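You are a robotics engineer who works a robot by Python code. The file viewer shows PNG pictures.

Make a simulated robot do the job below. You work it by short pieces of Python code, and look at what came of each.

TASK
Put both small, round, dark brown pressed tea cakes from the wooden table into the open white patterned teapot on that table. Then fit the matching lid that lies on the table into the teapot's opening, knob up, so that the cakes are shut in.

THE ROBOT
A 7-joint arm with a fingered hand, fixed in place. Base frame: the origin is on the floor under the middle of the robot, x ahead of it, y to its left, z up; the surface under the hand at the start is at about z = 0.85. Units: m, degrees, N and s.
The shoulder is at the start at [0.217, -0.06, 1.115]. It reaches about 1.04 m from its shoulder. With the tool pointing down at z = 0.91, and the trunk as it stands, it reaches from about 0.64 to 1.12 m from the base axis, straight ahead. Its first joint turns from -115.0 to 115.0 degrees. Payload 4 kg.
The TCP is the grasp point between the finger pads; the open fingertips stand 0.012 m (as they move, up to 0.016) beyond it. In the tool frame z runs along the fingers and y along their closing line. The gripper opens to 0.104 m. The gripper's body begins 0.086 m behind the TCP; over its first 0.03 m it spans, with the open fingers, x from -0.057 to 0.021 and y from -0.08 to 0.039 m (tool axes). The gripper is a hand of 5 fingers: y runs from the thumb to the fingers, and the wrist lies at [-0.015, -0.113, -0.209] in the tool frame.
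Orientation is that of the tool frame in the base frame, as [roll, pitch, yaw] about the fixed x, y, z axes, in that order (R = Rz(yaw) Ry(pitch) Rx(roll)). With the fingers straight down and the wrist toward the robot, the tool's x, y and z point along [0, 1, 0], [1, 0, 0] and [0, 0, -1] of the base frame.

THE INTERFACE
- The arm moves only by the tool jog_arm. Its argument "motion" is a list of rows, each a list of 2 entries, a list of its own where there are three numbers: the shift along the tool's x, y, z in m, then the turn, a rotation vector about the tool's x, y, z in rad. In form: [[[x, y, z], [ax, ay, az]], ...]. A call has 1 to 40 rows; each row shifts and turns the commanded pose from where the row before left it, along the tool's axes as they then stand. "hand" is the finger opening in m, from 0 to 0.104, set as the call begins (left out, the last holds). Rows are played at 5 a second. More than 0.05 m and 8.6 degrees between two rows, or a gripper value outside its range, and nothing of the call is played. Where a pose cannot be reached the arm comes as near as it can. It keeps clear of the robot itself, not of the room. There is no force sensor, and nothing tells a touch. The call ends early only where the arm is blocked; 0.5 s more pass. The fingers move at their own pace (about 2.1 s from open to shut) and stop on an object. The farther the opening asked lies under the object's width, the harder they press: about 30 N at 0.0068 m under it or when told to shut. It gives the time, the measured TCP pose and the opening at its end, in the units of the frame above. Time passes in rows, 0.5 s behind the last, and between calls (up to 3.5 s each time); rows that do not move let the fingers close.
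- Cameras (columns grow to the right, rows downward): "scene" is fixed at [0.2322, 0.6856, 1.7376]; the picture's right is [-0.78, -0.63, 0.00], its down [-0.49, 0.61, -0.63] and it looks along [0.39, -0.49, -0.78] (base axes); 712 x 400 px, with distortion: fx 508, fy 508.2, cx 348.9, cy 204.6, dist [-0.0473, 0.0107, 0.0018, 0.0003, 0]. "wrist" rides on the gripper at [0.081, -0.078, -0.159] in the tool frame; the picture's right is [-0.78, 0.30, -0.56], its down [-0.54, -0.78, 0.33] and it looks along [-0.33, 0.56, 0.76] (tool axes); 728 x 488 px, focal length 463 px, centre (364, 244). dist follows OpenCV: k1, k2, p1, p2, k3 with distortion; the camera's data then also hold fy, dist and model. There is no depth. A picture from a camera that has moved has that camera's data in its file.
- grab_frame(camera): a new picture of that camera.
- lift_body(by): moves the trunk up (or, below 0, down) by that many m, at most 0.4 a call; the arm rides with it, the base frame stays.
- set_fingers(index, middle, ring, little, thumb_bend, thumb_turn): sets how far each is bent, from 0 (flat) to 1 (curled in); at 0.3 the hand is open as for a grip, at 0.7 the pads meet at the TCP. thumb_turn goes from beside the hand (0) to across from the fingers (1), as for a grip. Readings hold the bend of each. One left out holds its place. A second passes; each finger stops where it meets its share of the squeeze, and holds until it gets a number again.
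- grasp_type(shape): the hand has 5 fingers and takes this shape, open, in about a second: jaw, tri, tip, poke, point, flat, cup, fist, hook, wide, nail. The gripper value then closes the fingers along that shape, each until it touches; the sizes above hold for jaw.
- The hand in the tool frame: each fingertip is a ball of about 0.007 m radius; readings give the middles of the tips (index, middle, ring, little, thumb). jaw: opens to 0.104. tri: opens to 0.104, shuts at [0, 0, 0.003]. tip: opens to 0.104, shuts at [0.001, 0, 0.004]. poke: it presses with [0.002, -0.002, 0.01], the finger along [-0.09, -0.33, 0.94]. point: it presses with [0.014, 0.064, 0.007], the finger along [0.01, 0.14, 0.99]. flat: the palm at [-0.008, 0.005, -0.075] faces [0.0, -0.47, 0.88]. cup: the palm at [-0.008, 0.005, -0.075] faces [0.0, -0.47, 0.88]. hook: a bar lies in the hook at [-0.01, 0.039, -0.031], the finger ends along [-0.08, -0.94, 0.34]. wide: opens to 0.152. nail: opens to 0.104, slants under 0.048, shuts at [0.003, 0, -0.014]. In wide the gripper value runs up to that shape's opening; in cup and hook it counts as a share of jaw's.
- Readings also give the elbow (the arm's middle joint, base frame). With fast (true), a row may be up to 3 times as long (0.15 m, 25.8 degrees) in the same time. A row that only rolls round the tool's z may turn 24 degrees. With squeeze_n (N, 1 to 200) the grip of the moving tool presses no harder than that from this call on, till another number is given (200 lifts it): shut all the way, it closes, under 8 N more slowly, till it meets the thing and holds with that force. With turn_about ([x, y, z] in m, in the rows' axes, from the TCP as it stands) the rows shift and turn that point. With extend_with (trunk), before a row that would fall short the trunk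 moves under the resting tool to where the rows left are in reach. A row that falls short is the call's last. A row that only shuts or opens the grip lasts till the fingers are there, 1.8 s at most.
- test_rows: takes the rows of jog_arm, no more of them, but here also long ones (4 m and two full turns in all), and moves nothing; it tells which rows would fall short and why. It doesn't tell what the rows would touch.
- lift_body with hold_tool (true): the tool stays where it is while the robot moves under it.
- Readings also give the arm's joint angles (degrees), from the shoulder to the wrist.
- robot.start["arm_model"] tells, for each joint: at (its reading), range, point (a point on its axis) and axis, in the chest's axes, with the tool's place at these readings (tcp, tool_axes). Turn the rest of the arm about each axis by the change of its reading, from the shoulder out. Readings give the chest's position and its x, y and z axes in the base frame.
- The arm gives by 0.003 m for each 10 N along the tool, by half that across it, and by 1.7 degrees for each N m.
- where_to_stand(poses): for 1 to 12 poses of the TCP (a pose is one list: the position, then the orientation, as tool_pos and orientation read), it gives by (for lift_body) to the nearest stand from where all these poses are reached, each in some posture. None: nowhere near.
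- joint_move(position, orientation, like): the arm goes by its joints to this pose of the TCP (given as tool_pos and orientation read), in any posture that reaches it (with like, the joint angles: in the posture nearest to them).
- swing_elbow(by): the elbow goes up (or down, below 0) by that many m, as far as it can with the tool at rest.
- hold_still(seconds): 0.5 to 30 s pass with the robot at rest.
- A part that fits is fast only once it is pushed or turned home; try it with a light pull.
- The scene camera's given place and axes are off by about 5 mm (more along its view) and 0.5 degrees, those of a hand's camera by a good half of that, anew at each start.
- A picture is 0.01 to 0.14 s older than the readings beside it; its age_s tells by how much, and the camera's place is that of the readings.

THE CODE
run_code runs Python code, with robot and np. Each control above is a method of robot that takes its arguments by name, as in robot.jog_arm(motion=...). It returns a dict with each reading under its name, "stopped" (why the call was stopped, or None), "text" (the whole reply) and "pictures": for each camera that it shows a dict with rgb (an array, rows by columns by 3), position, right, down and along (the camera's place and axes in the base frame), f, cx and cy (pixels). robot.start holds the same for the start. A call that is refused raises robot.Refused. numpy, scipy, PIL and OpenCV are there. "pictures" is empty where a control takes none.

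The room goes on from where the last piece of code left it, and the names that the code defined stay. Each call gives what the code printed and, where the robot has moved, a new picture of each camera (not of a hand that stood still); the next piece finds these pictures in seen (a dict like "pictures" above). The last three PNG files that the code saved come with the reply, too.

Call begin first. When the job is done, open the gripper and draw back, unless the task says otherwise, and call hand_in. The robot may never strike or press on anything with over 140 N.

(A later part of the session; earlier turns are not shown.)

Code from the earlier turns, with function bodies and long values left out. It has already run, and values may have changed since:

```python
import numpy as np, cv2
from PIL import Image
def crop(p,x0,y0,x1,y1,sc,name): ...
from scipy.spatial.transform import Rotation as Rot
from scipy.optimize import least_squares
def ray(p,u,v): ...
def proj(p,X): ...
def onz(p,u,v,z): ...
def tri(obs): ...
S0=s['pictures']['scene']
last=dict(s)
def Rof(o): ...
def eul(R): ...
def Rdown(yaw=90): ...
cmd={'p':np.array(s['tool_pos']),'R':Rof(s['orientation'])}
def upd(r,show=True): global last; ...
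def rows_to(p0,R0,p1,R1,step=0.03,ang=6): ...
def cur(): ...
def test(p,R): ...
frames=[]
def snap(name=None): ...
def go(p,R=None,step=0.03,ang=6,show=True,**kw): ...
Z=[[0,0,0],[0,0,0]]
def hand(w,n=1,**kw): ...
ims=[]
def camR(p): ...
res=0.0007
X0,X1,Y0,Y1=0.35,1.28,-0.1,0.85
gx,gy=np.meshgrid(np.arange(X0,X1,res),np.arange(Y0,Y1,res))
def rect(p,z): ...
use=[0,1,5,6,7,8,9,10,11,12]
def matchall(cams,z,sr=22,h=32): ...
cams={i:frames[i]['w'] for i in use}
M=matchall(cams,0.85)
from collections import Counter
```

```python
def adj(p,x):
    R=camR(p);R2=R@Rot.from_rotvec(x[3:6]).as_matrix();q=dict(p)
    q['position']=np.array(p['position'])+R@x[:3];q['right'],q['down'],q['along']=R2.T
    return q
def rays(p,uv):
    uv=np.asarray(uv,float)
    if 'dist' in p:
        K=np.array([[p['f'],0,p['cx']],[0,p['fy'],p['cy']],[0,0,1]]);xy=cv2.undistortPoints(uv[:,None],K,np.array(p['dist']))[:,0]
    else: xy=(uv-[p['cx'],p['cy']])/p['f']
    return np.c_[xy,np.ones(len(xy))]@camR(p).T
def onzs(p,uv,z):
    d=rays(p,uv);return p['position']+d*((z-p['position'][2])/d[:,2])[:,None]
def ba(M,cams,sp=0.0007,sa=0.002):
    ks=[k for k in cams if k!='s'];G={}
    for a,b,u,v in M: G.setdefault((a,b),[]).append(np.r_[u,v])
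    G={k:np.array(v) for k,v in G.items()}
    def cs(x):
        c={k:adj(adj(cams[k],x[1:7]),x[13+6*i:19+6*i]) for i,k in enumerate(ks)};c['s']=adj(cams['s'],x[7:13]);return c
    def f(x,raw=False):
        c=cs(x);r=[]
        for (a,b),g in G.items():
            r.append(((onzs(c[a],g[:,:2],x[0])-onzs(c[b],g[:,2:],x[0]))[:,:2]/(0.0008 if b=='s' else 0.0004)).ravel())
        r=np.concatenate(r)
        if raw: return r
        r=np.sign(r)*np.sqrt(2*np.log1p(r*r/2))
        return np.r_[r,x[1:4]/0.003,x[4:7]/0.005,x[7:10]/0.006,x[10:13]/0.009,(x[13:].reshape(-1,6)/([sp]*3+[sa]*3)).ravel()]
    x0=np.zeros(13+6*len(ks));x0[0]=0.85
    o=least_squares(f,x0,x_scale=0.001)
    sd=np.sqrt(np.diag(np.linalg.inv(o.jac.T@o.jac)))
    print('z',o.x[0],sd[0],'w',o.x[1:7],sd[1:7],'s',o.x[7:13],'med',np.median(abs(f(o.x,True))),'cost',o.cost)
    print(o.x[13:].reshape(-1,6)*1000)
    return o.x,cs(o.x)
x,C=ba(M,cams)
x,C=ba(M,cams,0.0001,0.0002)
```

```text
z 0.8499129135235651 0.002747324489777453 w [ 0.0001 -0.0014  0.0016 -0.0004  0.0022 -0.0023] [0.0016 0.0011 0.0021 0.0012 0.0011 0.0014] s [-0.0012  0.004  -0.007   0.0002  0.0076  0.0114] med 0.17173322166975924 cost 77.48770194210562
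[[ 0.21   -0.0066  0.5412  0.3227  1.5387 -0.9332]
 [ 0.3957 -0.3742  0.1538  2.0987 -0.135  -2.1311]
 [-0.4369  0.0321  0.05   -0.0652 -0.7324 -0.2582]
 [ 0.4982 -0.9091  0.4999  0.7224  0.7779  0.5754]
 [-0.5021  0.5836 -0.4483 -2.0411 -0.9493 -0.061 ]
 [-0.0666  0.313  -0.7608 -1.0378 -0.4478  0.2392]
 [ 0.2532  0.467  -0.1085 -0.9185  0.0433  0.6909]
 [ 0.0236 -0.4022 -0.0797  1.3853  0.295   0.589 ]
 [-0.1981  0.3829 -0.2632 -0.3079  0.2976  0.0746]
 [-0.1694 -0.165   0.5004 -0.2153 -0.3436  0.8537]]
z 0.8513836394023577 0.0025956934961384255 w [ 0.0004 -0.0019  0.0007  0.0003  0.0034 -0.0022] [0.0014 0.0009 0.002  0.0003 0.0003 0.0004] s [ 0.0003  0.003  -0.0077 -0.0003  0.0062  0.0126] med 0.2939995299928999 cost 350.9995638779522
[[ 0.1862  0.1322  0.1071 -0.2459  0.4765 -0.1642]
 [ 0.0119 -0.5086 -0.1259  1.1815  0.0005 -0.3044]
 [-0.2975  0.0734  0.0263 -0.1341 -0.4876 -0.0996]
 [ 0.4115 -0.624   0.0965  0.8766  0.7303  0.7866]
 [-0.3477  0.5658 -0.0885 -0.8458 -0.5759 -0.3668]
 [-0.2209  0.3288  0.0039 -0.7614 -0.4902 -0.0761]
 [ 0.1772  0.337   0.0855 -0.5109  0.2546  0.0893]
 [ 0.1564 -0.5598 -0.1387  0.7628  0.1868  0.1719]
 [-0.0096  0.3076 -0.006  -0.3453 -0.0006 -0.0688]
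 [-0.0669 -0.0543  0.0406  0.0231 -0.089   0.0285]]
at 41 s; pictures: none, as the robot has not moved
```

```python
x,C=ba(M,cams)
XW=x[1:7].copy();XS=x[7:13].copy();ZT=x[0]
def tile(items,sc,name,cols=2):
    T=[]
    for p,cx,cy,h in items:
        im=Image.fromarray(p['rgb']).crop((int(cx-h),int(cy-h),int(cx+h),int(cy+h))).resize((sc,sc),Image.BICUBIC);T.append(np.array(im))
    while len(T)%cols:T.append(np.zeros_like(T[0]))
    Image.fromarray(np.vstack([np.hstack(T[i:i+cols]) for i in range(0,len(T),cols)])).save(name)
tile([(C[9],244,123,75),(C[10],236,272,75),(C[1],495,107,37),(C[12],223,328,75)],600,'a.png')
tile([(C[1],231,382,30),(C[5],246,360,30),(C[1],14,48,30),(C[0],112,396,30)],480,'b.png')
tile([(C[8],180,362,80),(C[7],262,368,80),(C[6],336,220,60),(C[0],108,73,60)],600,'c.png')
```

```text
z 0.8499129135235651 0.002747324489777453 w [ 0.0001 -0.0014  0.0016 -0.0004  0.0022 -0.0023] [0.0016 0.0011 0.0021 0.0012 0.0011 0.0014] s [-0.0012  0.004  -0.007   0.0002  0.0076  0.0114] med 0.17173322166975924 cost 77.48770194210562
[[ 0.21   -0.0066  0.5412  0.3227  1.5387 -0.9332]
 [ 0.3957 -0.3742  0.1538  2.0987 -0.135  -2.1311]
 [-0.4369  0.0321  0.05   -0.0652 -0.7324 -0.2582]
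 [ 0.4982 -0.9091  0.4999  0.7224  0.7779  0.5754]
 [-0.5021  0.5836 -0.4483 -2.0411 -0.9493 -0.061 ]
 [-0.0666  0.313  -0.7608 -1.0378 -0.4478  0.2392]
 [ 0.2532  0.467  -0.1085 -0.9185  0.0433  0.6909]
 [ 0.0236 -0.4022 -0.0797  1.3853  0.295   0.589 ]
 [-0.1981  0.3829 -0.2632 -0.3079  0.2976  0.0746]
 [-0.1694 -0.165   0.5004 -0.2153 -0.3436  0.8537]]
at 41 s; pictures: a.png, b.png, c.png
```

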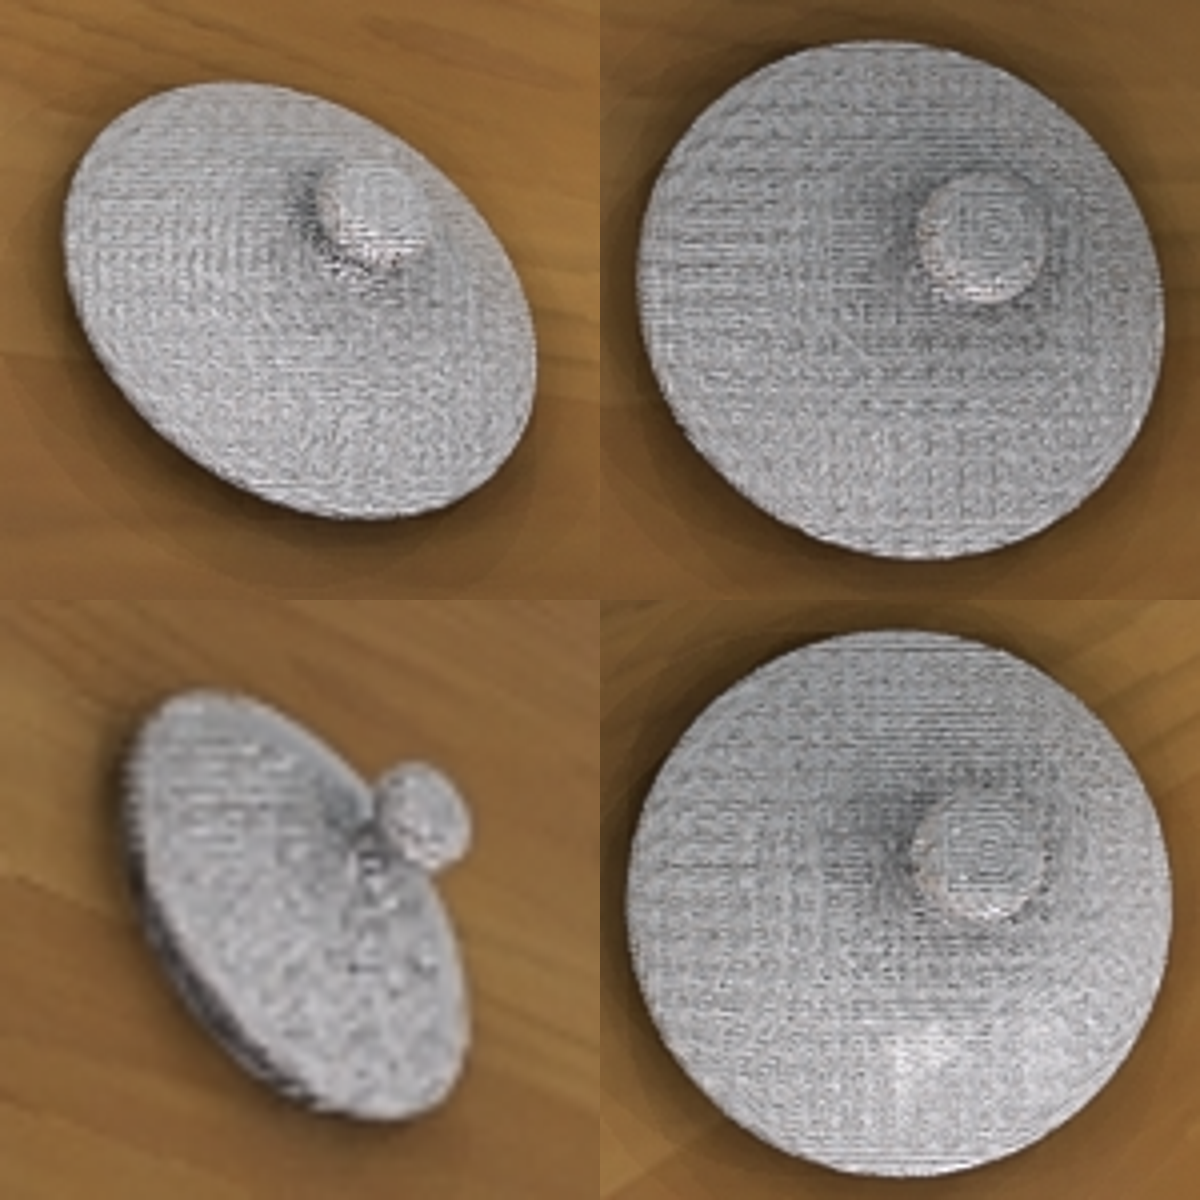

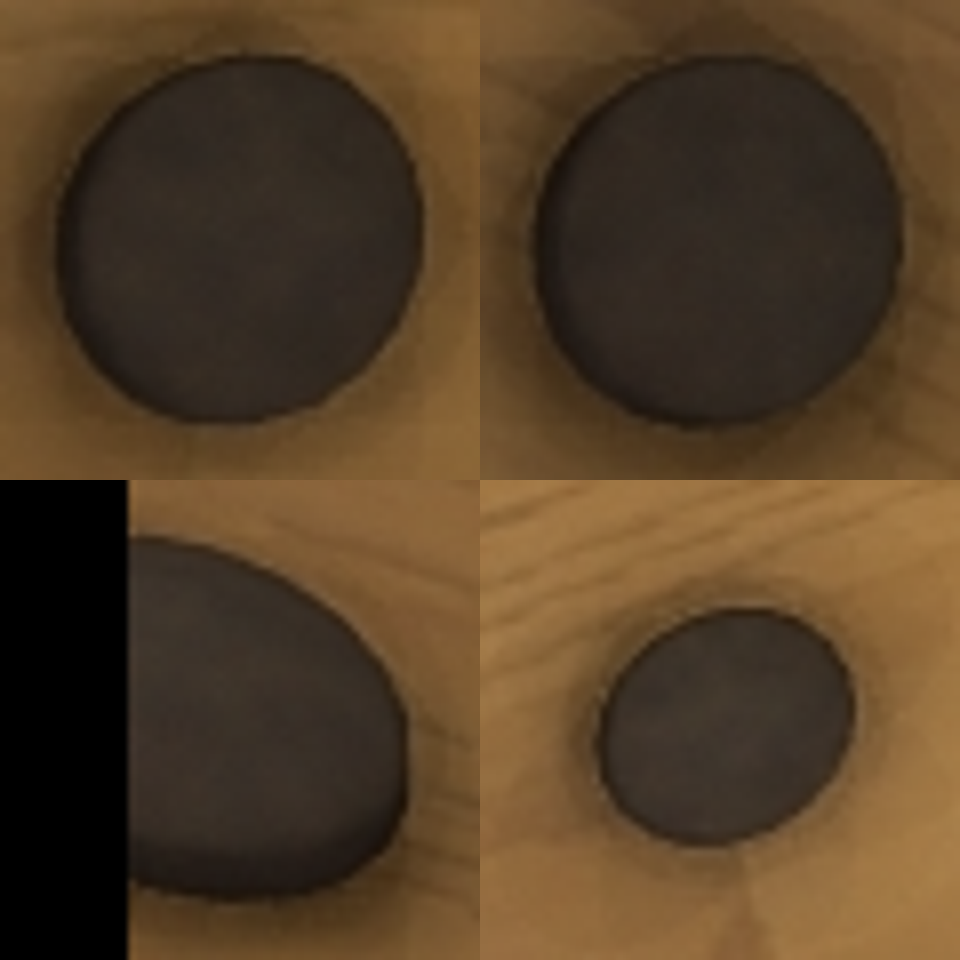

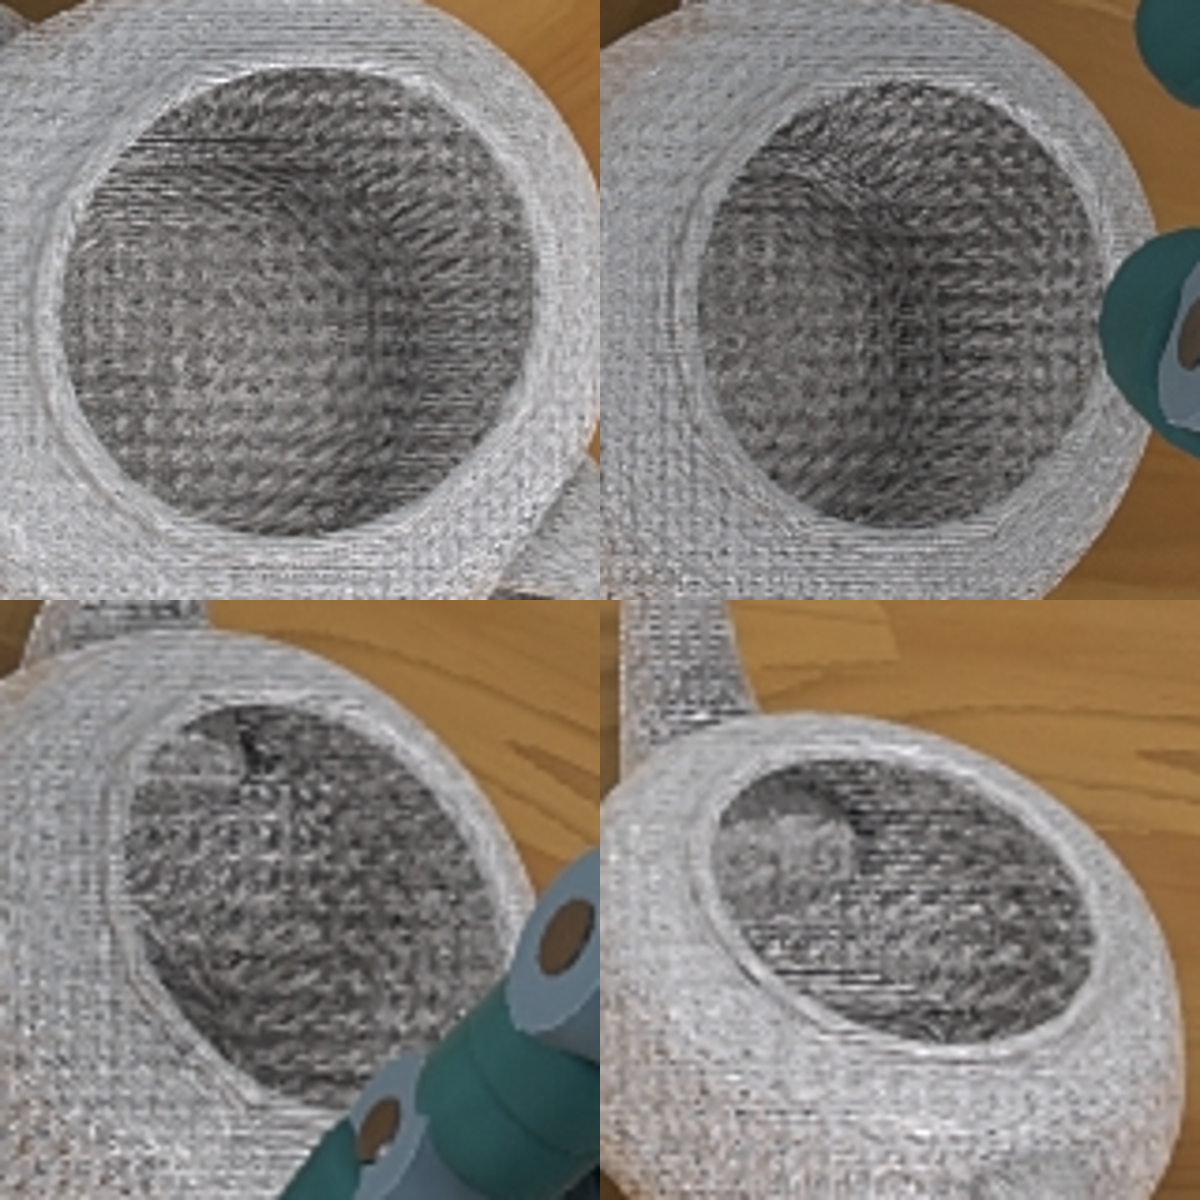

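```python
from scipy.ndimage import map_coordinates,gaussian_filter
def edges(p,c,r0,r1,chan,sign,n=90,sm=0.8,init=None):
    im=p['rgb'].astype(float)
    g={'b':im[...,2],'rb':im[...,0]-im[...,2],'g':im.mean(2),'sat':(im[...,0]-im[...,2])/(im[...,0]+im[...,2]+1)*100}[chan]
    g=gaussian_filter(g,sm);out=[]
    for k,a in enumerate(np.linspace(0,2*np.pi,n,endpoint=False)):
        if init is None: d=np.array([np.cos(a),np.sin(a)]);t=np.arange(r0,r1,0.1)
        else: d=init[k]-c;L=np.linalg.norm(d);d=d/L;t=np.arange(L+r0,L+r1,0.1)
        P=np.array(c)+t[:,None]*d
        if P.min()<1 or P[:,0].max()>im.shape[1]-2 or P[:,1].max()>im.shape[0]-2: continue
        v=map_coordinates(g,[P[:,1],P[:,0]],order=3,prefilter=False);dv=sign*np.gradient(v);out.append(P[dv.argmax()])
    return np.array(out)
def circ(c,r,n=90):
    a=np.linspace(0,2*np.pi,n,endpoint=False);return np.array(c)+r*np.c_[np.cos(a),np.sin(a),0*a]
def fitcirc(obs,x0):
    def f(x): return np.concatenate([np.linalg.norm(onzs(p,e,x[2])[:,:2]-x[:2],axis=1)-x[3] for p,e in obs])
    o=least_squares(f,x0,loss='cauchy',f_scale=0.0004,x_scale=0.001);print('circle',o.x,'med',np.median(abs(o.fun)));return o.x
lid=np.array([0.985,0.25,0.86,0.036])
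for w in (16,5,3):
    obs=[(C[k],edges(C[k],proj(C[k],lid[:3])[0],-w,w,'b',-1,init=proj(C[k],circ(lid[:3],lid[3])))) for k in (9,10,11,12,8,0)]
    lid=fitcirc(obs,lid)
pot=np.array([0.769,0.413,0.945,0.034])
for w in (12,5,3):
    obs=[(C[k],edges(C[k],proj(C[k],pot[:3])[0],-w,w,'g',1,sm=1.2,init=proj(C[k],circ(pot[:3],pot[3])))) for k in (0,6,7,8)]
    pot=fitcirc(obs,pot)
def fitcyl(obs,x0):
    def f(x):
        r=[]
        for p,e in obs:
            zs=np.linspace(ZT+0.001,x[2],15)
            r.append(np.min([np.linalg.norm(onzs(p,e,z)[:,:2]-x[:2],axis=1) for z in zs],0)-x[3])
        return np.concatenate(r)
    o=least_squares(f,x0,loss='cauchy',f_scale=0.0003,x_scale=0.001);print('cyl',o.x,'med',np.median(abs(o.fun)));return o.x
c1=fitcyl([(C[1],edges(C[1],(231,382),17,28,'rb',1)),(C[0],edges(C[0],(112,396),11,20,'rb',1)),(C['s'],edges(C['s'],(372,271),4,10,'rb',1,n=20))],[0.535,0.24,0.86,0.013])
c2=fitcyl([(C[5],edges(C[5],(246,360),17,28,'rb',1)),(C[1],edges(C[1],(14,48),15,30,'rb',1)),(C['s'],edges(C['s'],(281,349),4,10,'rb',1,n=20))],[0.56,0.475,0.86,0.013])
print('knob',tri([(C[9],169+373/4-.5,48+213/4-.5),(C[10],161+382/4-.5,197+237/4-.5),(C[1],458+424/600*74-.5,70+217/600*74-.5),(C[12],148+382/4-.5,253+255/4-.5)]))
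```

```text
circle [0.9746 0.2484 0.8578 0.0361] med 0.00019634801232340862
circle [0.9745 0.2484 0.8577 0.0362] med 0.00011613828013918442
circle [0.9745 0.2484 0.8577 0.0362] med 0.00012201672677518427
circle [0.7706 0.4115 0.9459 0.0324] med 0.00029144611361339376
circle [0.7707 0.4114 0.9458 0.0325] med 0.0002988385182834605
circle [0.7707 0.4114 0.9458 0.0325] med 0.0002980949907735071
cyl [0.5269 0.2416 0.8573 0.0133] med 8.835313770878123e-05
cyl [0.5598 0.476  0.8581 0.0132] med 0.0001367352650364015
knob (array([0.9742, 0.2484, 0.8799]), [0.0005, 0.0004, 0.0003, 0.0004])
at 41 s; pictures: none, as the robot has not moved
```

```python
go([0.93,0.18,1.02],Rdown(90));go([0.65,0.2,1.02],Rdown(110),step=0.04);go([c1[0],c1[1],0.93],Rdown(115))
for i in range(3):
    upd(robot.hold_still(seconds=0.5));w=robot.grab_frame(camera='wrist');print('  ',w.get('tool_pos'),w['pictures']['wrist']['position'],w['pictures']['wrist']['along'])
for i in range(3):
    upd(robot.jog_arm(motion=[Z]));w=robot.grab_frame(camera='wrist');print('  ',w.get('tool_pos'),w['pictures']['wrist']['position'],w['pictures']['wrist']['along'])
hand(0.044,3)
f=snap('c1 93')
print(w['text'])
```

```text
t 42.4 pos [0.9298, 0.1809, 1.0204] ori [179.6, 0.0, 89.9] open 0.0109 stop None q [-7.5, 42.4, 20.8, 84.1, -57.2, 30.3, 63.4]
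t 44.7 pos [0.6493, 0.1994, 1.0215] ori [-179.5, -0.1, 110.1] open 0.0109 stop None q [-23.1, 14.2, 9.8, 130.9, -96.1, 9.4, 104.9]
t 46.4 pos [0.5262, 0.241, 0.9299] ori [179.9, -0.1, 115.1] open 0.0109 stop None q [-21.5, 24.1, 30.0, 145.0, -131.6, 32.8, 149.0]
t 46.9 pos [0.5261, 0.2405, 0.9301] ori [180.0, -0.1, 115.2] open 0.0109 stop None q [-21.4, 24.0, 30.0, 145.1, -131.7, 32.6, 149.0]
   None [0.4212 0.2798 1.0907] [ 0.6452 -0.0646 -0.7612]
t 47.4 pos [0.5262, 0.2405, 0.9302] ori [180.0, -0.1, 115.2] open 0.0109 stop None q [-21.4, 24.0, 30.0, 145.0, -131.7, 32.6, 149.0]
   None [0.4213 0.2798 1.0908] [ 0.6453 -0.0647 -0.7612]
t 47.9 pos [0.5262, 0.2405, 0.9302] ori [180.0, -0.1, 115.2] open 0.0109 stop None q [-21.4, 24.0, 30.0, 145.0, -131.7, 32.6, 149.0]
   None [0.4213 0.2798 1.0908] [ 0.6453 -0.0647 -0.7611]
t 48.8 pos [0.5265, 0.241, 0.9299] ori [180.0, -0.1, 115.2] open 0.0109 stop None q [-21.3, 24.2, 30.0, 145.0, -131.8, 32.7, 149.0]
   None [0.4216 0.2805 1.0886] [ 0.6447 -0.0664 -0.7615]
t 49.0 pos [0.5266, 0.241, 0.9299] ori [180.0, -0.1, 115.1] open 0.0109 stop None q [-21.3, 24.2, 30.0, 144.9, -131.8, 32.7, 149.0]
   None [0.4216 0.2804 1.0886] [ 0.6449 -0.0664 -0.7614]
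t 49.3 pos [0.5265, 0.241, 0.9299] ori [180.0, -0.1, 115.2] open 0.0109 stop None q [-21.3, 24.2, 30.0, 144.9, -131.8, 32.7, 149.0]
   None [0.4216 0.2804 1.0885] [ 0.6448 -0.0664 -0.7614]
open 0.0413 tri bend [0.53, 0.53, 0.95, 0.96, 0.54, 1.0] tips [[0.0088, 0.029, 0.0037], [-0.0083, 0.0284, 0.004], [-0.0247, -0.0072, -0.0556], [-0.036, -0.0086, -0.0618], [0.0006, -0.029, 0.0028]] None
frame 13 c1 93
taken
at 51 s; pictures: scene, wrist
```

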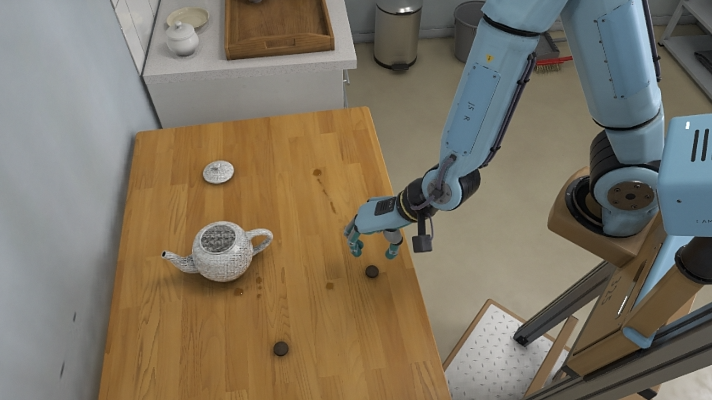

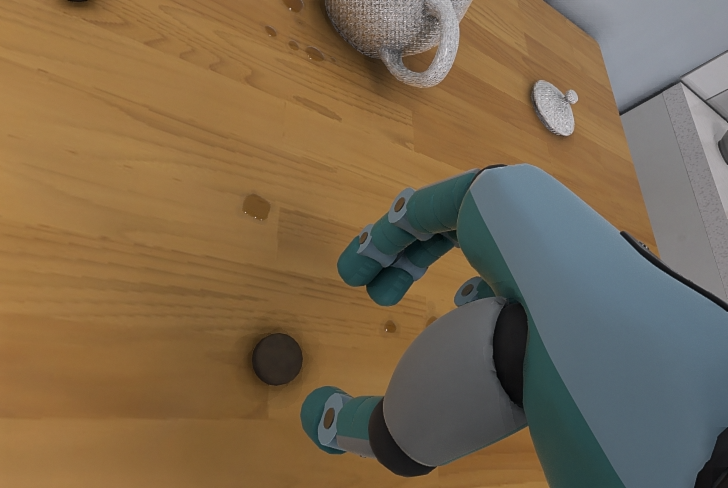

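```python
tc=np.mean([f['R'].T@(f['w']['position']-f['p']) for f in frames],0)
Rc=Rot.from_matrix([f['R'].T@camR(f['w']) for f in frames]).mean().as_matrix()
print(tc,Rc.T)
tc=np.array([0.081,-0.078,-0.159])*.5+tc*.5
TC=adj({'position':tc,'right':Rc[:,0],'down':Rc[:,1],'along':Rc[:,2],'f':463.1,'cx':364.,'cy':244.},XW)
def camfromtool(p,R,rgb=None):
    q=dict(TC);q['position']=p+R@TC['position'];q['right'],q['down'],q['along']=(R@camR(TC)).T;q['rgb']=rgb;return q
def toolfromcam(c):
    R=camR(c)@camR(TC).T;return c['position']-R@TC['position'],R
def sph(p,c,r,n=60):
    d=np.array(c)-p['position'];L=np.linalg.norm(d);d/=L
    a=np.cross(d,[1,0.1,0.2]);a/=np.linalg.norm(a);b=np.cross(d,a);t=np.linspace(0,2*np.pi,n,endpoint=False)
    return proj(p,c+r/np.sqrt(1-(r/L)**2)*(np.outer(np.cos(t),a)+np.outer(np.sin(t),b)))
def over(rgb,curves,box,sc,name=None):
    x0,y0,x1,y1=box
    im=np.array(Image.fromarray(rgb).crop(box).resize((int((x1-x0)*sc),int((y1-y0)*sc)),Image.BICUBIC))
    for cv,col in curves:
        for u,v in cv: cv2.circle(im,(int((u+.5-x0)*sc),int((v+.5-y0)*sc)),1,col,-1)
    if name: Image.fromarray(im).save(name)
    return im
ims=[]
for k in (13,2,3):
    f=frames[k];cw=adj(f['w'],XW)
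    ims.append(over(f['w']['rgb'],[(sph(TC,f['tips'][i],0.007),(255,255,0)) for i in (0,1,4)]+[(proj(cw,circ(c1[:3],c1[3])),(255,0,0))],(230,210,430,470),2.5))
Image.fromarray(np.hstack(ims)).save('a.png')
```

```text
[ 0.0808 -0.0784 -0.159 ] [[-0.7762  0.2953 -0.5571]
 [-0.5345 -0.7769  0.3328]
 [-0.3345  0.556   0.7609]]
at 51 s; pictures: a.png
```

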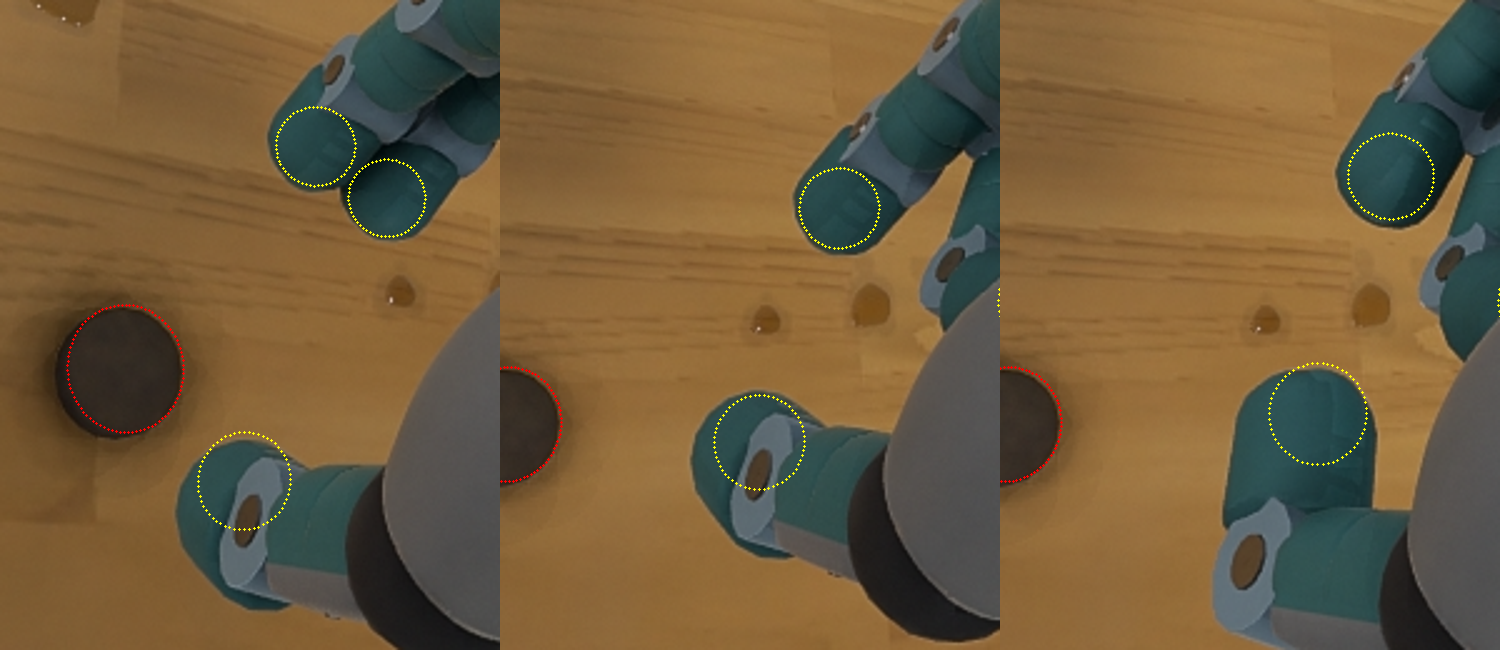

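```python
def rel(d,rv=(0,0,0),step=0.01,pad=0,show=True,**kw):
    R0=cmd['R'];R1=Rot.from_rotvec(np.radians(rv)).as_matrix()@R0
    rows=rows_to([0,0,0],R0,d,R1,step,4)+[Z]*pad;cmd['R']=R1;cmd['p']=cmd['p']+d
    r=upd(robot.jog_arm(motion=rows,**kw),show)
    if r['stopped']: print(r['text'])
    return r
def cakefit(f,guess,h=0.009):
    # cake centre in the tool frame, from its outline and known size
    g=f['R'].T@(np.array([guess[0],guess[1],ZT+h/2])-f['p'])
    c=dict(TC);c['rgb']=f['w']['rgb'];uv=proj(c,g)[0];rr=463*0.0133/((g-c['position'])@c['along'])
    e=edges(c,uv,rr*.7,rr*1.35,'rb',1)
    def F(x): return np.min([np.linalg.norm(onzs(c,e,z)[:,:2]-x[:2],axis=1) for z in np.linspace(x[2]-0.0035,x[2]+0.0035,9)],0)-0.01325
    o=least_squares(F,g,loss='cauchy',f_scale=0.0002,x_scale=0.001);print('cake in tool',o.x,'pred',g,'med',np.median(abs(o.fun)));return o.x
go([c1[0],c1[1],0.90],Rdown(100),step=0.015)
go([c1[0],c1[1],0.875],Rdown(100),step=0.01)
f=snap();cakefit(f,c1);print(last['fingertips'],toolfromcam(adj(f['w'],XW))[0])
over(f['w']['rgb'],[(sph(TC,f['tips'][i],0.007),(255,255,0)) for i in (0,1,4)],(230,210,480,470),3,'a.png');
```

```text
t 52.1 pos [0.5273, 0.2413, 0.9002] ori [-179.9, 0.2, 99.7] open 0.0413 stop None q [-27.5, 30.8, 29.0, 142.7, -117.8, 42.7, 153.9]
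t 53.1 pos [0.5287, 0.2421, 0.8733] ori [179.6, 0.0, 100.2] open 0.0413 stop None q [-27.2, 36.0, 28.9, 142.6, -123.4, 46.6, 158.2]
frame 14 None
cake in tool [-0.0017 -0.0014  0.021 ] pred [-0.0002 -0.002   0.0189] med 9.336446391565965e-05
[[0.0088, 0.029, 0.0037], [-0.0083, 0.0284, 0.004], [-0.0247, -0.0072, -0.0556], [-0.036, -0.0086, -0.0618], [0.0006, -0.029, 0.0028]] [0.529  0.2433 0.8727]
at 53 s; pictures: scene, wrist, a.png
```

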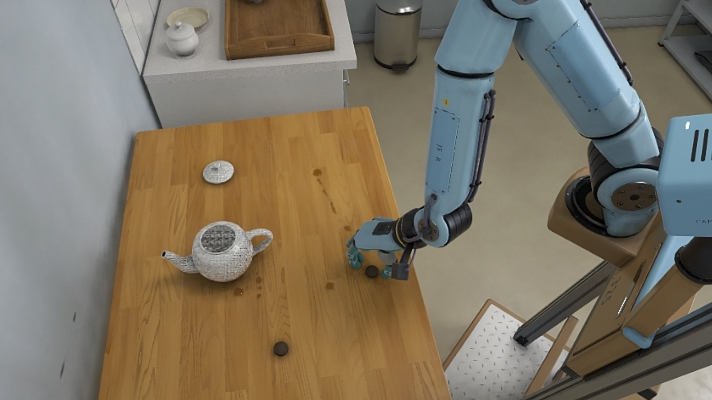

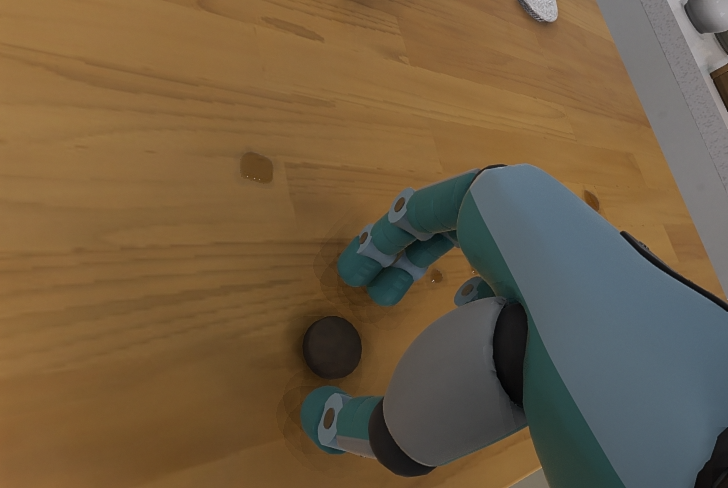

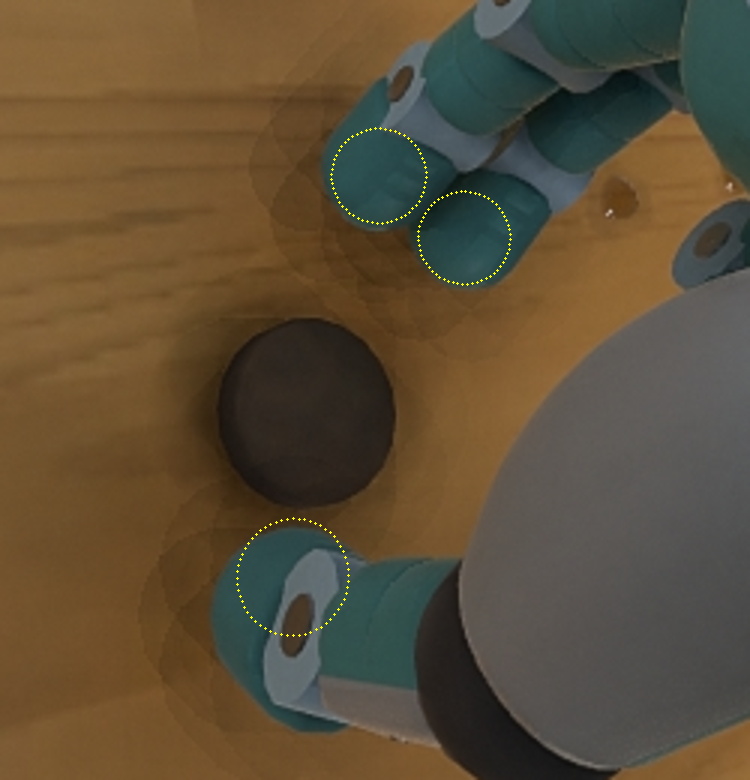

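```python
def relt(d,**kw): return rel(cmd['R']@np.array(d,float),**kw)
relt([-0.001,-0.002,0.008],step=0.004)
f=snap();cakefit(f,c1);print(last['fingertips'])
for i in range(2):
    relt([0,0,0.002],pad=1);f=snap();cakefit(f,c1);print(last['fingertips'],last['bend'],toolfromcam(adj(f['w'],XW))[0])
over(f['w']['rgb'],[(sph(TC,f['tips'][i],0.007),(255,255,0)) for i in (0,1,4)],(230,210,480,470),3,'a.png');
```

```text
t 54.0 pos [0.5256, 0.2407, 0.8653] ori [179.6, 0.0, 100.2] open 0.0413 stop None q [-27.3, 37.4, 28.9, 142.8, -124.6, 47.9, 159.5]
frame 15 None
cake in tool [-0.001   0.001   0.0132] pred [0.0007 0.0014 0.0109] med 8.51528272094804e-05
[[0.0088, 0.029, 0.0037], [-0.0083, 0.0284, 0.004], [-0.0247, -0.0072, -0.0556], [-0.036, -0.0086, -0.0618], [0.0006, -0.029, 0.0028]]
t 54.7 pos [0.5272, 0.2413, 0.8635] ori [179.6, 0.0, 100.2] open 0.0413 stop None q [-27.4, 37.8, 28.9, 142.7, -124.8, 48.3, 159.7]
frame 16 None
cake in tool [-0.0016  0.0009  0.011 ] pred [ 0.0004 -0.0003  0.0091] med 9.162549618853873e-05
[[0.0088, 0.029, 0.0037], [-0.0083, 0.0284, 0.004], [-0.0247, -0.0072, -0.0556], [-0.036, -0.0086, -0.0618], [0.0006, -0.029, 0.0028]] [0.53, 0.53, 0.95, 0.96, 0.54, 1.0] [0.5271 0.2417 0.8637]
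t 55.2 pos [0.5266, 0.2414, 0.8618] ori [179.6, 0.0, 100.2] open 0.0418 stop None q [-27.3, 38.0, 28.9, 142.7, -125.0, 48.4, 159.8]
frame 17 None
cake in tool [-0.0014  0.001   0.0103] pred [0.0002 0.0003 0.0074] med 7.44403993434015e-05
[[0.0088, 0.029, 0.0037], [-0.0083, 0.0284, 0.004], [-0.0247, -0.0072, -0.0556], [-0.036, -0.0086, -0.0618], [0.0006, -0.029, 0.0028]] [0.53, 0.53, 0.95, 0.96, 0.54, 1.0] [0.5268 0.2418 0.8621]
at 55 s; pictures: scene, wrist, a.png
```

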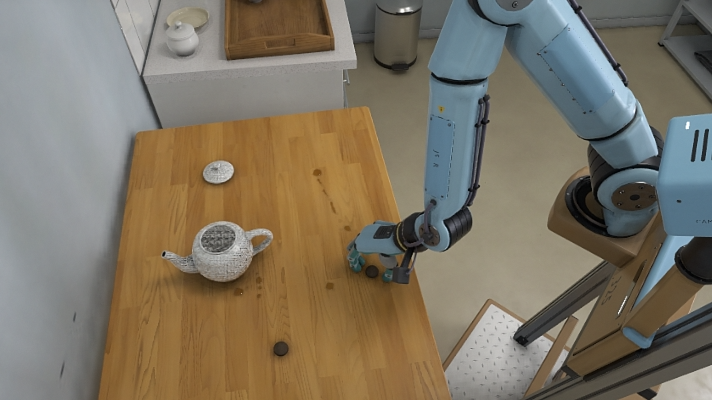

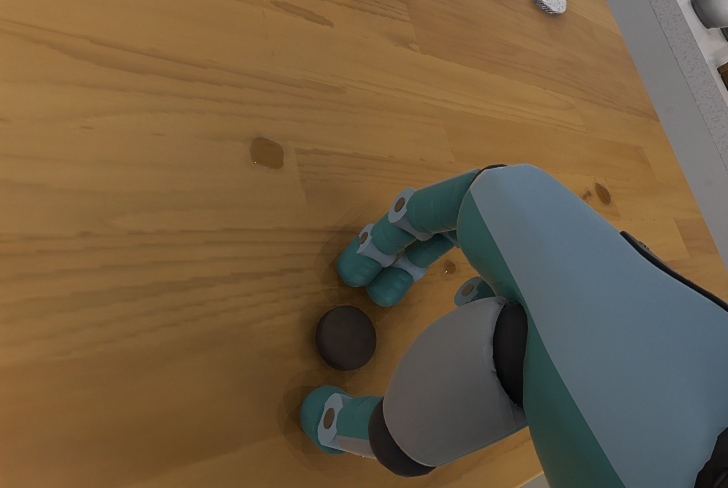

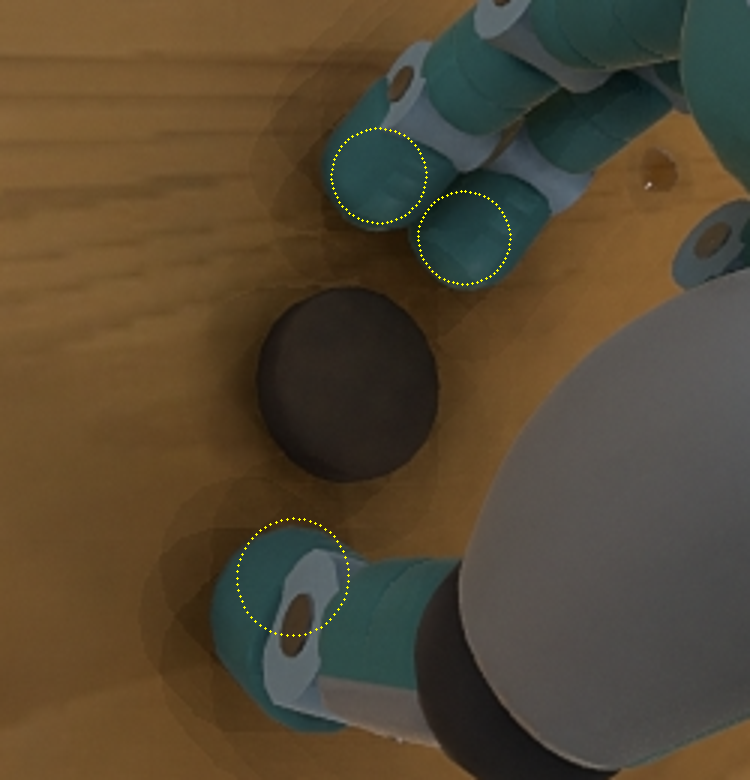

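```python
hand(0.0,6,squeeze_n=8)
f=snap();cakefit(f,c1)
a=over(f['w']['rgb'],[],(230,210,480,470),3)
relt([0,0,-0.02],step=0.005,pad=1)
f=snap();print(last['fingertips'])
b=over(f['w']['rgb'],[],(230,210,480,470),3)
Image.fromarray(np.hstack([a,b])).save('a.png')
```

```text
open 0.0197 tri bend [0.64, 0.65, 0.98, 0.99, 0.61, 1.0] tips [[0.0081, 0.0138, 0.004], [-0.0084, 0.0145, 0.0044], [-0.0248, -0.0065, -0.0594], [-0.0359, -0.0078, -0.0659], [0.0001, -0.0186, 0.0032]] None
frame 18 None
cake in tool [ 0.0001 -0.0009  0.0086] pred [0.0001 0.0001 0.0072] med 0.00014264265157488878
t 58.6 pos [0.5263, 0.2415, 0.8808] ori [179.6, 0.0, 100.2] open 0.0027 stop None q [-27.7, 34.1, 28.6, 143.0, -122.2, 45.4, 157.6]
frame 19 None
[[0.009, 0.0082, 0.0046], [-0.008, 0.0068, 0.0043], [-0.0247, -0.0062, -0.0553], [-0.0351, -0.0087, -0.0609], [-0.0001, -0.0105, 0.0025]]
at 59 s; pictures: scene, wrist, a.png
```

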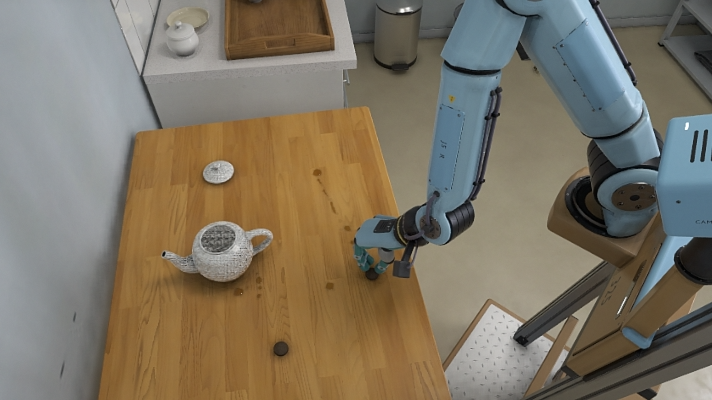

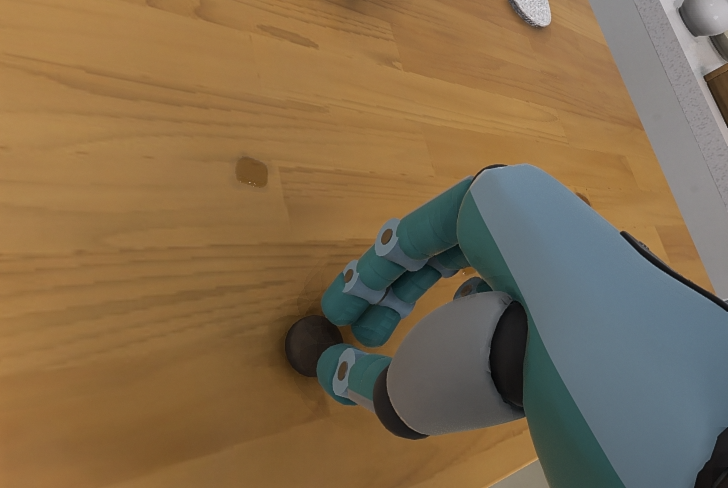

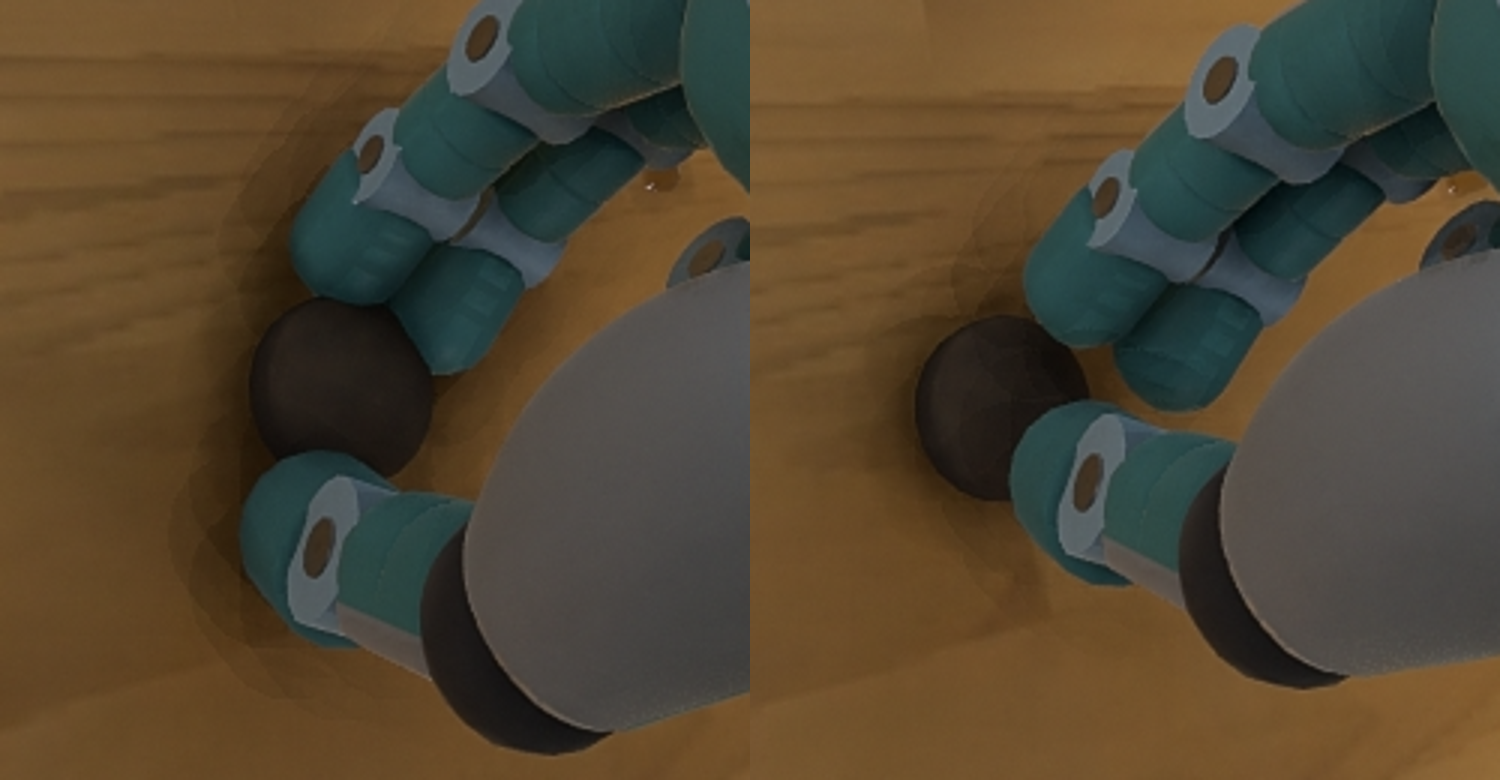

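```python
relt([0,0,-0.015]);hand(0.04,2)
r=upd(robot.grasp_type(shape='nail'),False);print(r['fingertips'])
hand(0.037,4)
f=snap();g=cakefit(f,c1)
def cakeworld(f,guess,zc=0.8538):
    c=camfromtool(f['p'],f['R'],f['w']['rgb']);c2_=adj(f['w'],XW);out=[]
    for cc in (c,c2_):
        g=np.array([guess[0],guess[1],zc]);uv=proj(cc,g)[0];rr=463*0.0133/((g-cc['position'])@cc['along'])
        e=edges(cc,uv,rr*.6,rr*1.45,'rb',1)
        def F(x): return np.min([np.linalg.norm(onzs(cc,e,z)[:,:2]-x[:2],axis=1) for z in np.linspace(zc-0.003,zc+0.003,9)],0)-x[2]
        o=least_squares(F,[g[0],g[1],0.0133],loss='cauchy',f_scale=0.0002,x_scale=0.001);out.append(o.x)
    print('cake world',out);return np.mean(out,0)
cw=cakeworld(f,c1)
```

```text
t 59.6 pos [0.5253, 0.2414, 0.8945] ori [179.6, -0.1, 100.3] open 0.0001 stop None q [-27.5, 31.2, 29.0, 143.2, -119.6, 43.4, 155.4]
open 0.0392 tri bend [0.55, 0.55, 0.95, 0.96, 0.55, 1.0] tips [[0.008, 0.0266, 0.0037], [-0.0081, 0.0269, 0.0047], [-0.0252, -0.0077, -0.0549], [-0.037, -0.0075, -0.0623], [0.0004, -0.0282, 0.0031]] None
[[0.0008, 0.058, 0.0021], [-0.009, -0.0042, -0.0456], [-0.0252, -0.0077, -0.0549], [-0.037, -0.0075, -0.0623], [-0.0005, -0.0592, 0.0024]]
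open 0.0373 nail bend [0.66, 0.93, 0.95, 0.96, 0.46, 1.0] tips [[0.0016, 0.0264, -0.0142], [-0.0091, -0.0042, -0.0473], [-0.0252, -0.0077, -0.0549], [-0.0371, -0.0091, -0.0627], [0.0008, -0.026, -0.0148]] None
frame 20 None
cake in tool [ 0.004  -0.0016  0.0428] pred [-0.0001  0.0012  0.0401] med 0.0003269071475238347
cake world [array([0.5225, 0.2458, 0.0132]), array([0.5227, 0.2449, 0.0133])]
at 64 s; pictures: scene, wrist
```

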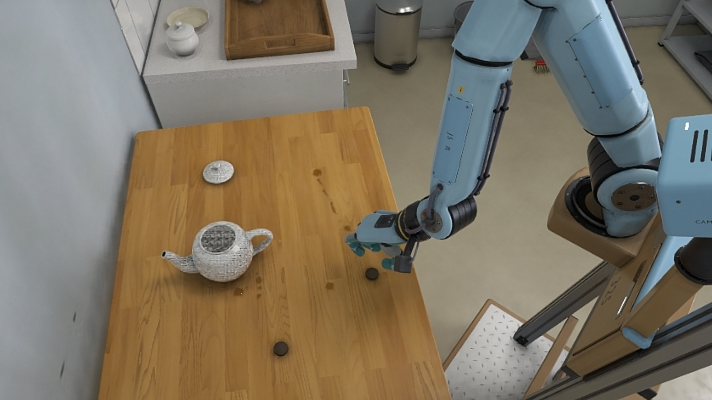

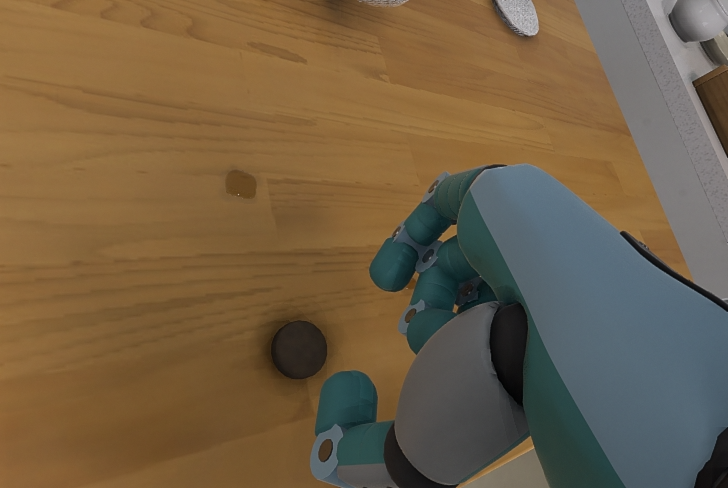

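```python
R=Rdown(100)
tgt=np.array([cw[0],cw[1],0.858])-R@np.array([0.0018,0,0])
go(tgt,R,step=0.008)
f=snap();g=cakefit(f,cw);print(last['fingertips'])
relt([0,0,0.008],step=0.004,pad=1)
f=snap();g=cakefit(f,cw);print(last['fingertips'])
over(f['w']['rgb'],[(sph(TC,f['tips'][i],0.007),(255,255,0)) for i in (0,4)],(230,210,480,470),3,'a.png');
```

```text
t 65.9 pos [0.5254, 0.2435, 0.8588] ori [-179.7, 0.4, 99.8] open 0.0373 stop None q [-28.2, 38.2, 28.7, 142.2, -123.5, 48.1, 159.4]
frame 21 None
cake in tool [0.0003 0.0008 0.0071] pred [ 0.0023 -0.0024  0.0044] med 6.806182972119226e-05
[[0.0016, 0.0264, -0.0142], [-0.0091, -0.0042, -0.0473], [-0.0252, -0.0077, -0.0549], [-0.0371, -0.0091, -0.0627], [0.0008, -0.026, -0.0148]]
t 66.7 pos [0.5243, 0.244, 0.8521] ori [-179.7, 0.4, 99.8] open 0.0373 stop None q [-28.2, 39.7, 28.5, 141.9, -124.6, 49.0, 160.1]
frame 22 None
cake in tool [ 0.0003 -0.0005 -0.0008] pred [ 0.0016 -0.0014 -0.0023] med 7.945278099373652e-05
[[0.0016, 0.0264, -0.0142], [-0.0091, -0.0042, -0.0473], [-0.0252, -0.0077, -0.0549], [-0.0371, -0.0091, -0.0627], [0.0008, -0.026, -0.0148]]
at 67 s; pictures: scene, wrist, a.png
```

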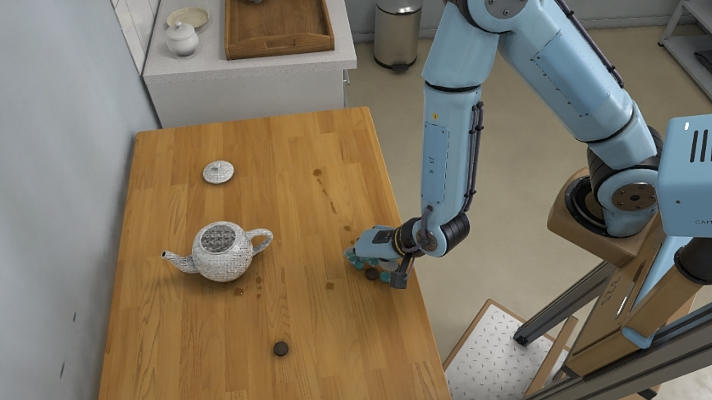

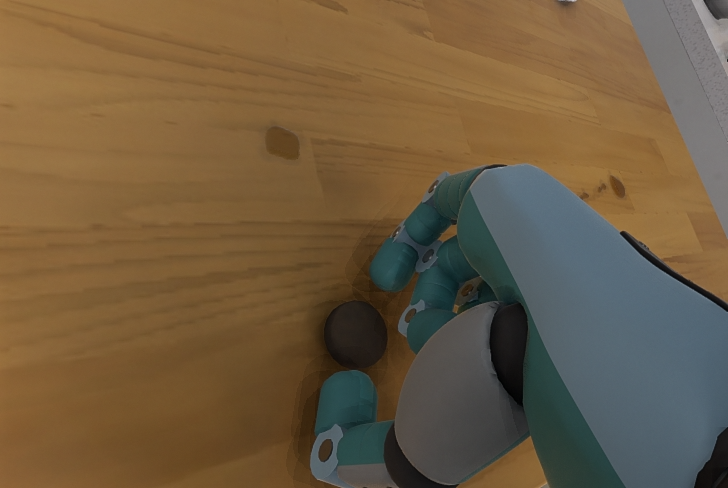

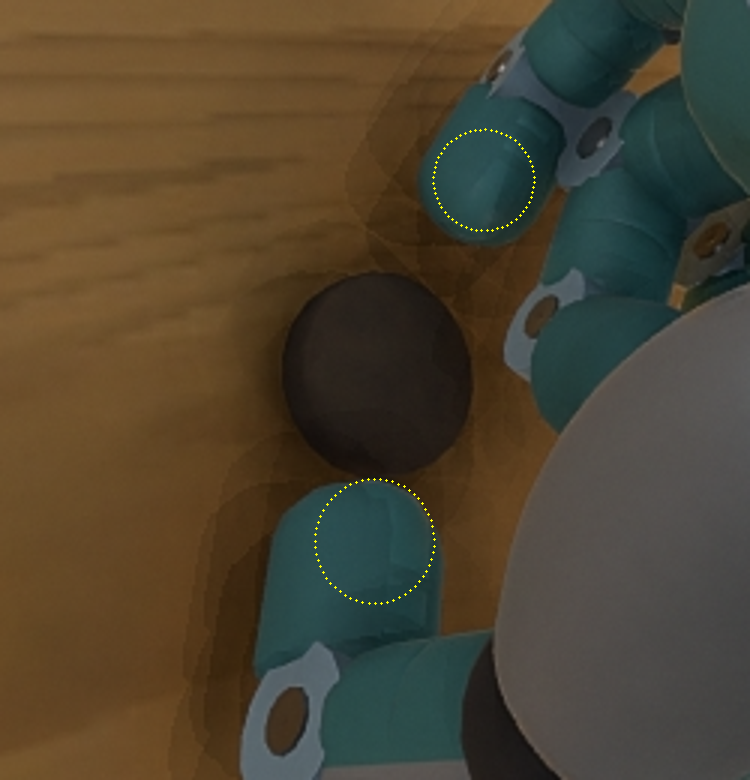

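```python
relt([-0.001,-0.0005,0.004],step=0.004,pad=1)
f=snap();g=cakefit(f,cw);print(last['fingertips'])
for i in range(2):
    relt([0,0,0.002],pad=1);f=snap();g=cakefit(f,cw);print(last['fingertips'],toolfromcam(adj(f['w'],XW))[0])
over(f['w']['rgb'],[(sph(TC,f['tips'][i],0.007),(255,255,0)) for i in (0,4)],(230,210,480,470),3,'a.png');
```

```text
t 67.4 pos [0.5247, 0.2433, 0.8472] ori [-179.8, 0.3, 99.8] open 0.0373 stop None q [-28.1, 40.4, 28.4, 142.0, -125.3, 49.6, 160.8]
frame 23 None
cake in tool [ 0.0016  0.0003 -0.005 ] pred [ 0.0023 -0.0017 -0.0072] med 7.997434848451904e-05
[[0.0016, 0.0264, -0.0142], [-0.0091, -0.0042, -0.0473], [-0.0252, -0.0077, -0.0549], [-0.0371, -0.0091, -0.0627], [0.0008, -0.026, -0.0148]]
t 67.9 pos [0.5244, 0.243, 0.8448] ori [-179.7, 0.4, 99.9] open 0.0373 stop None q [-28.1, 40.7, 28.4, 142.0, -125.6, 49.8, 161.0]
frame 24 None
cake in tool [ 0.0019  0.0006 -0.0069] pred [ 0.0025 -0.0014 -0.0096] med 7.537877189048477e-05
[[0.0016, 0.0264, -0.0142], [-0.0091, -0.0042, -0.0473], [-0.0252, -0.0077, -0.0549], [-0.0371, -0.0091, -0.0627], [0.0008, -0.026, -0.0148]] [0.5253 0.2416 0.8458]
t 68.4 pos [0.5244, 0.2424, 0.8434] ori [-179.7, 0.4, 99.9] open 0.0373 stop None q [-28.1, 41.1, 28.4, 142.0, -125.9, 50.1, 161.2]
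frame 25 None
cake in tool [ 0.0023  0.0007 -0.0088] pred [ 0.0031 -0.0013 -0.011 ] med 7.646769692227617e-05
[[0.0016, 0.0264, -0.0142], [-0.0091, -0.0042, -0.0473], [-0.0252, -0.0077, -0.0549], [-0.0371, -0.0091, -0.0627], [0.0008, -0.026, -0.0148]] [0.5254 0.2418 0.844 ]
at 68 s; pictures: scene, wrist, a.png
```

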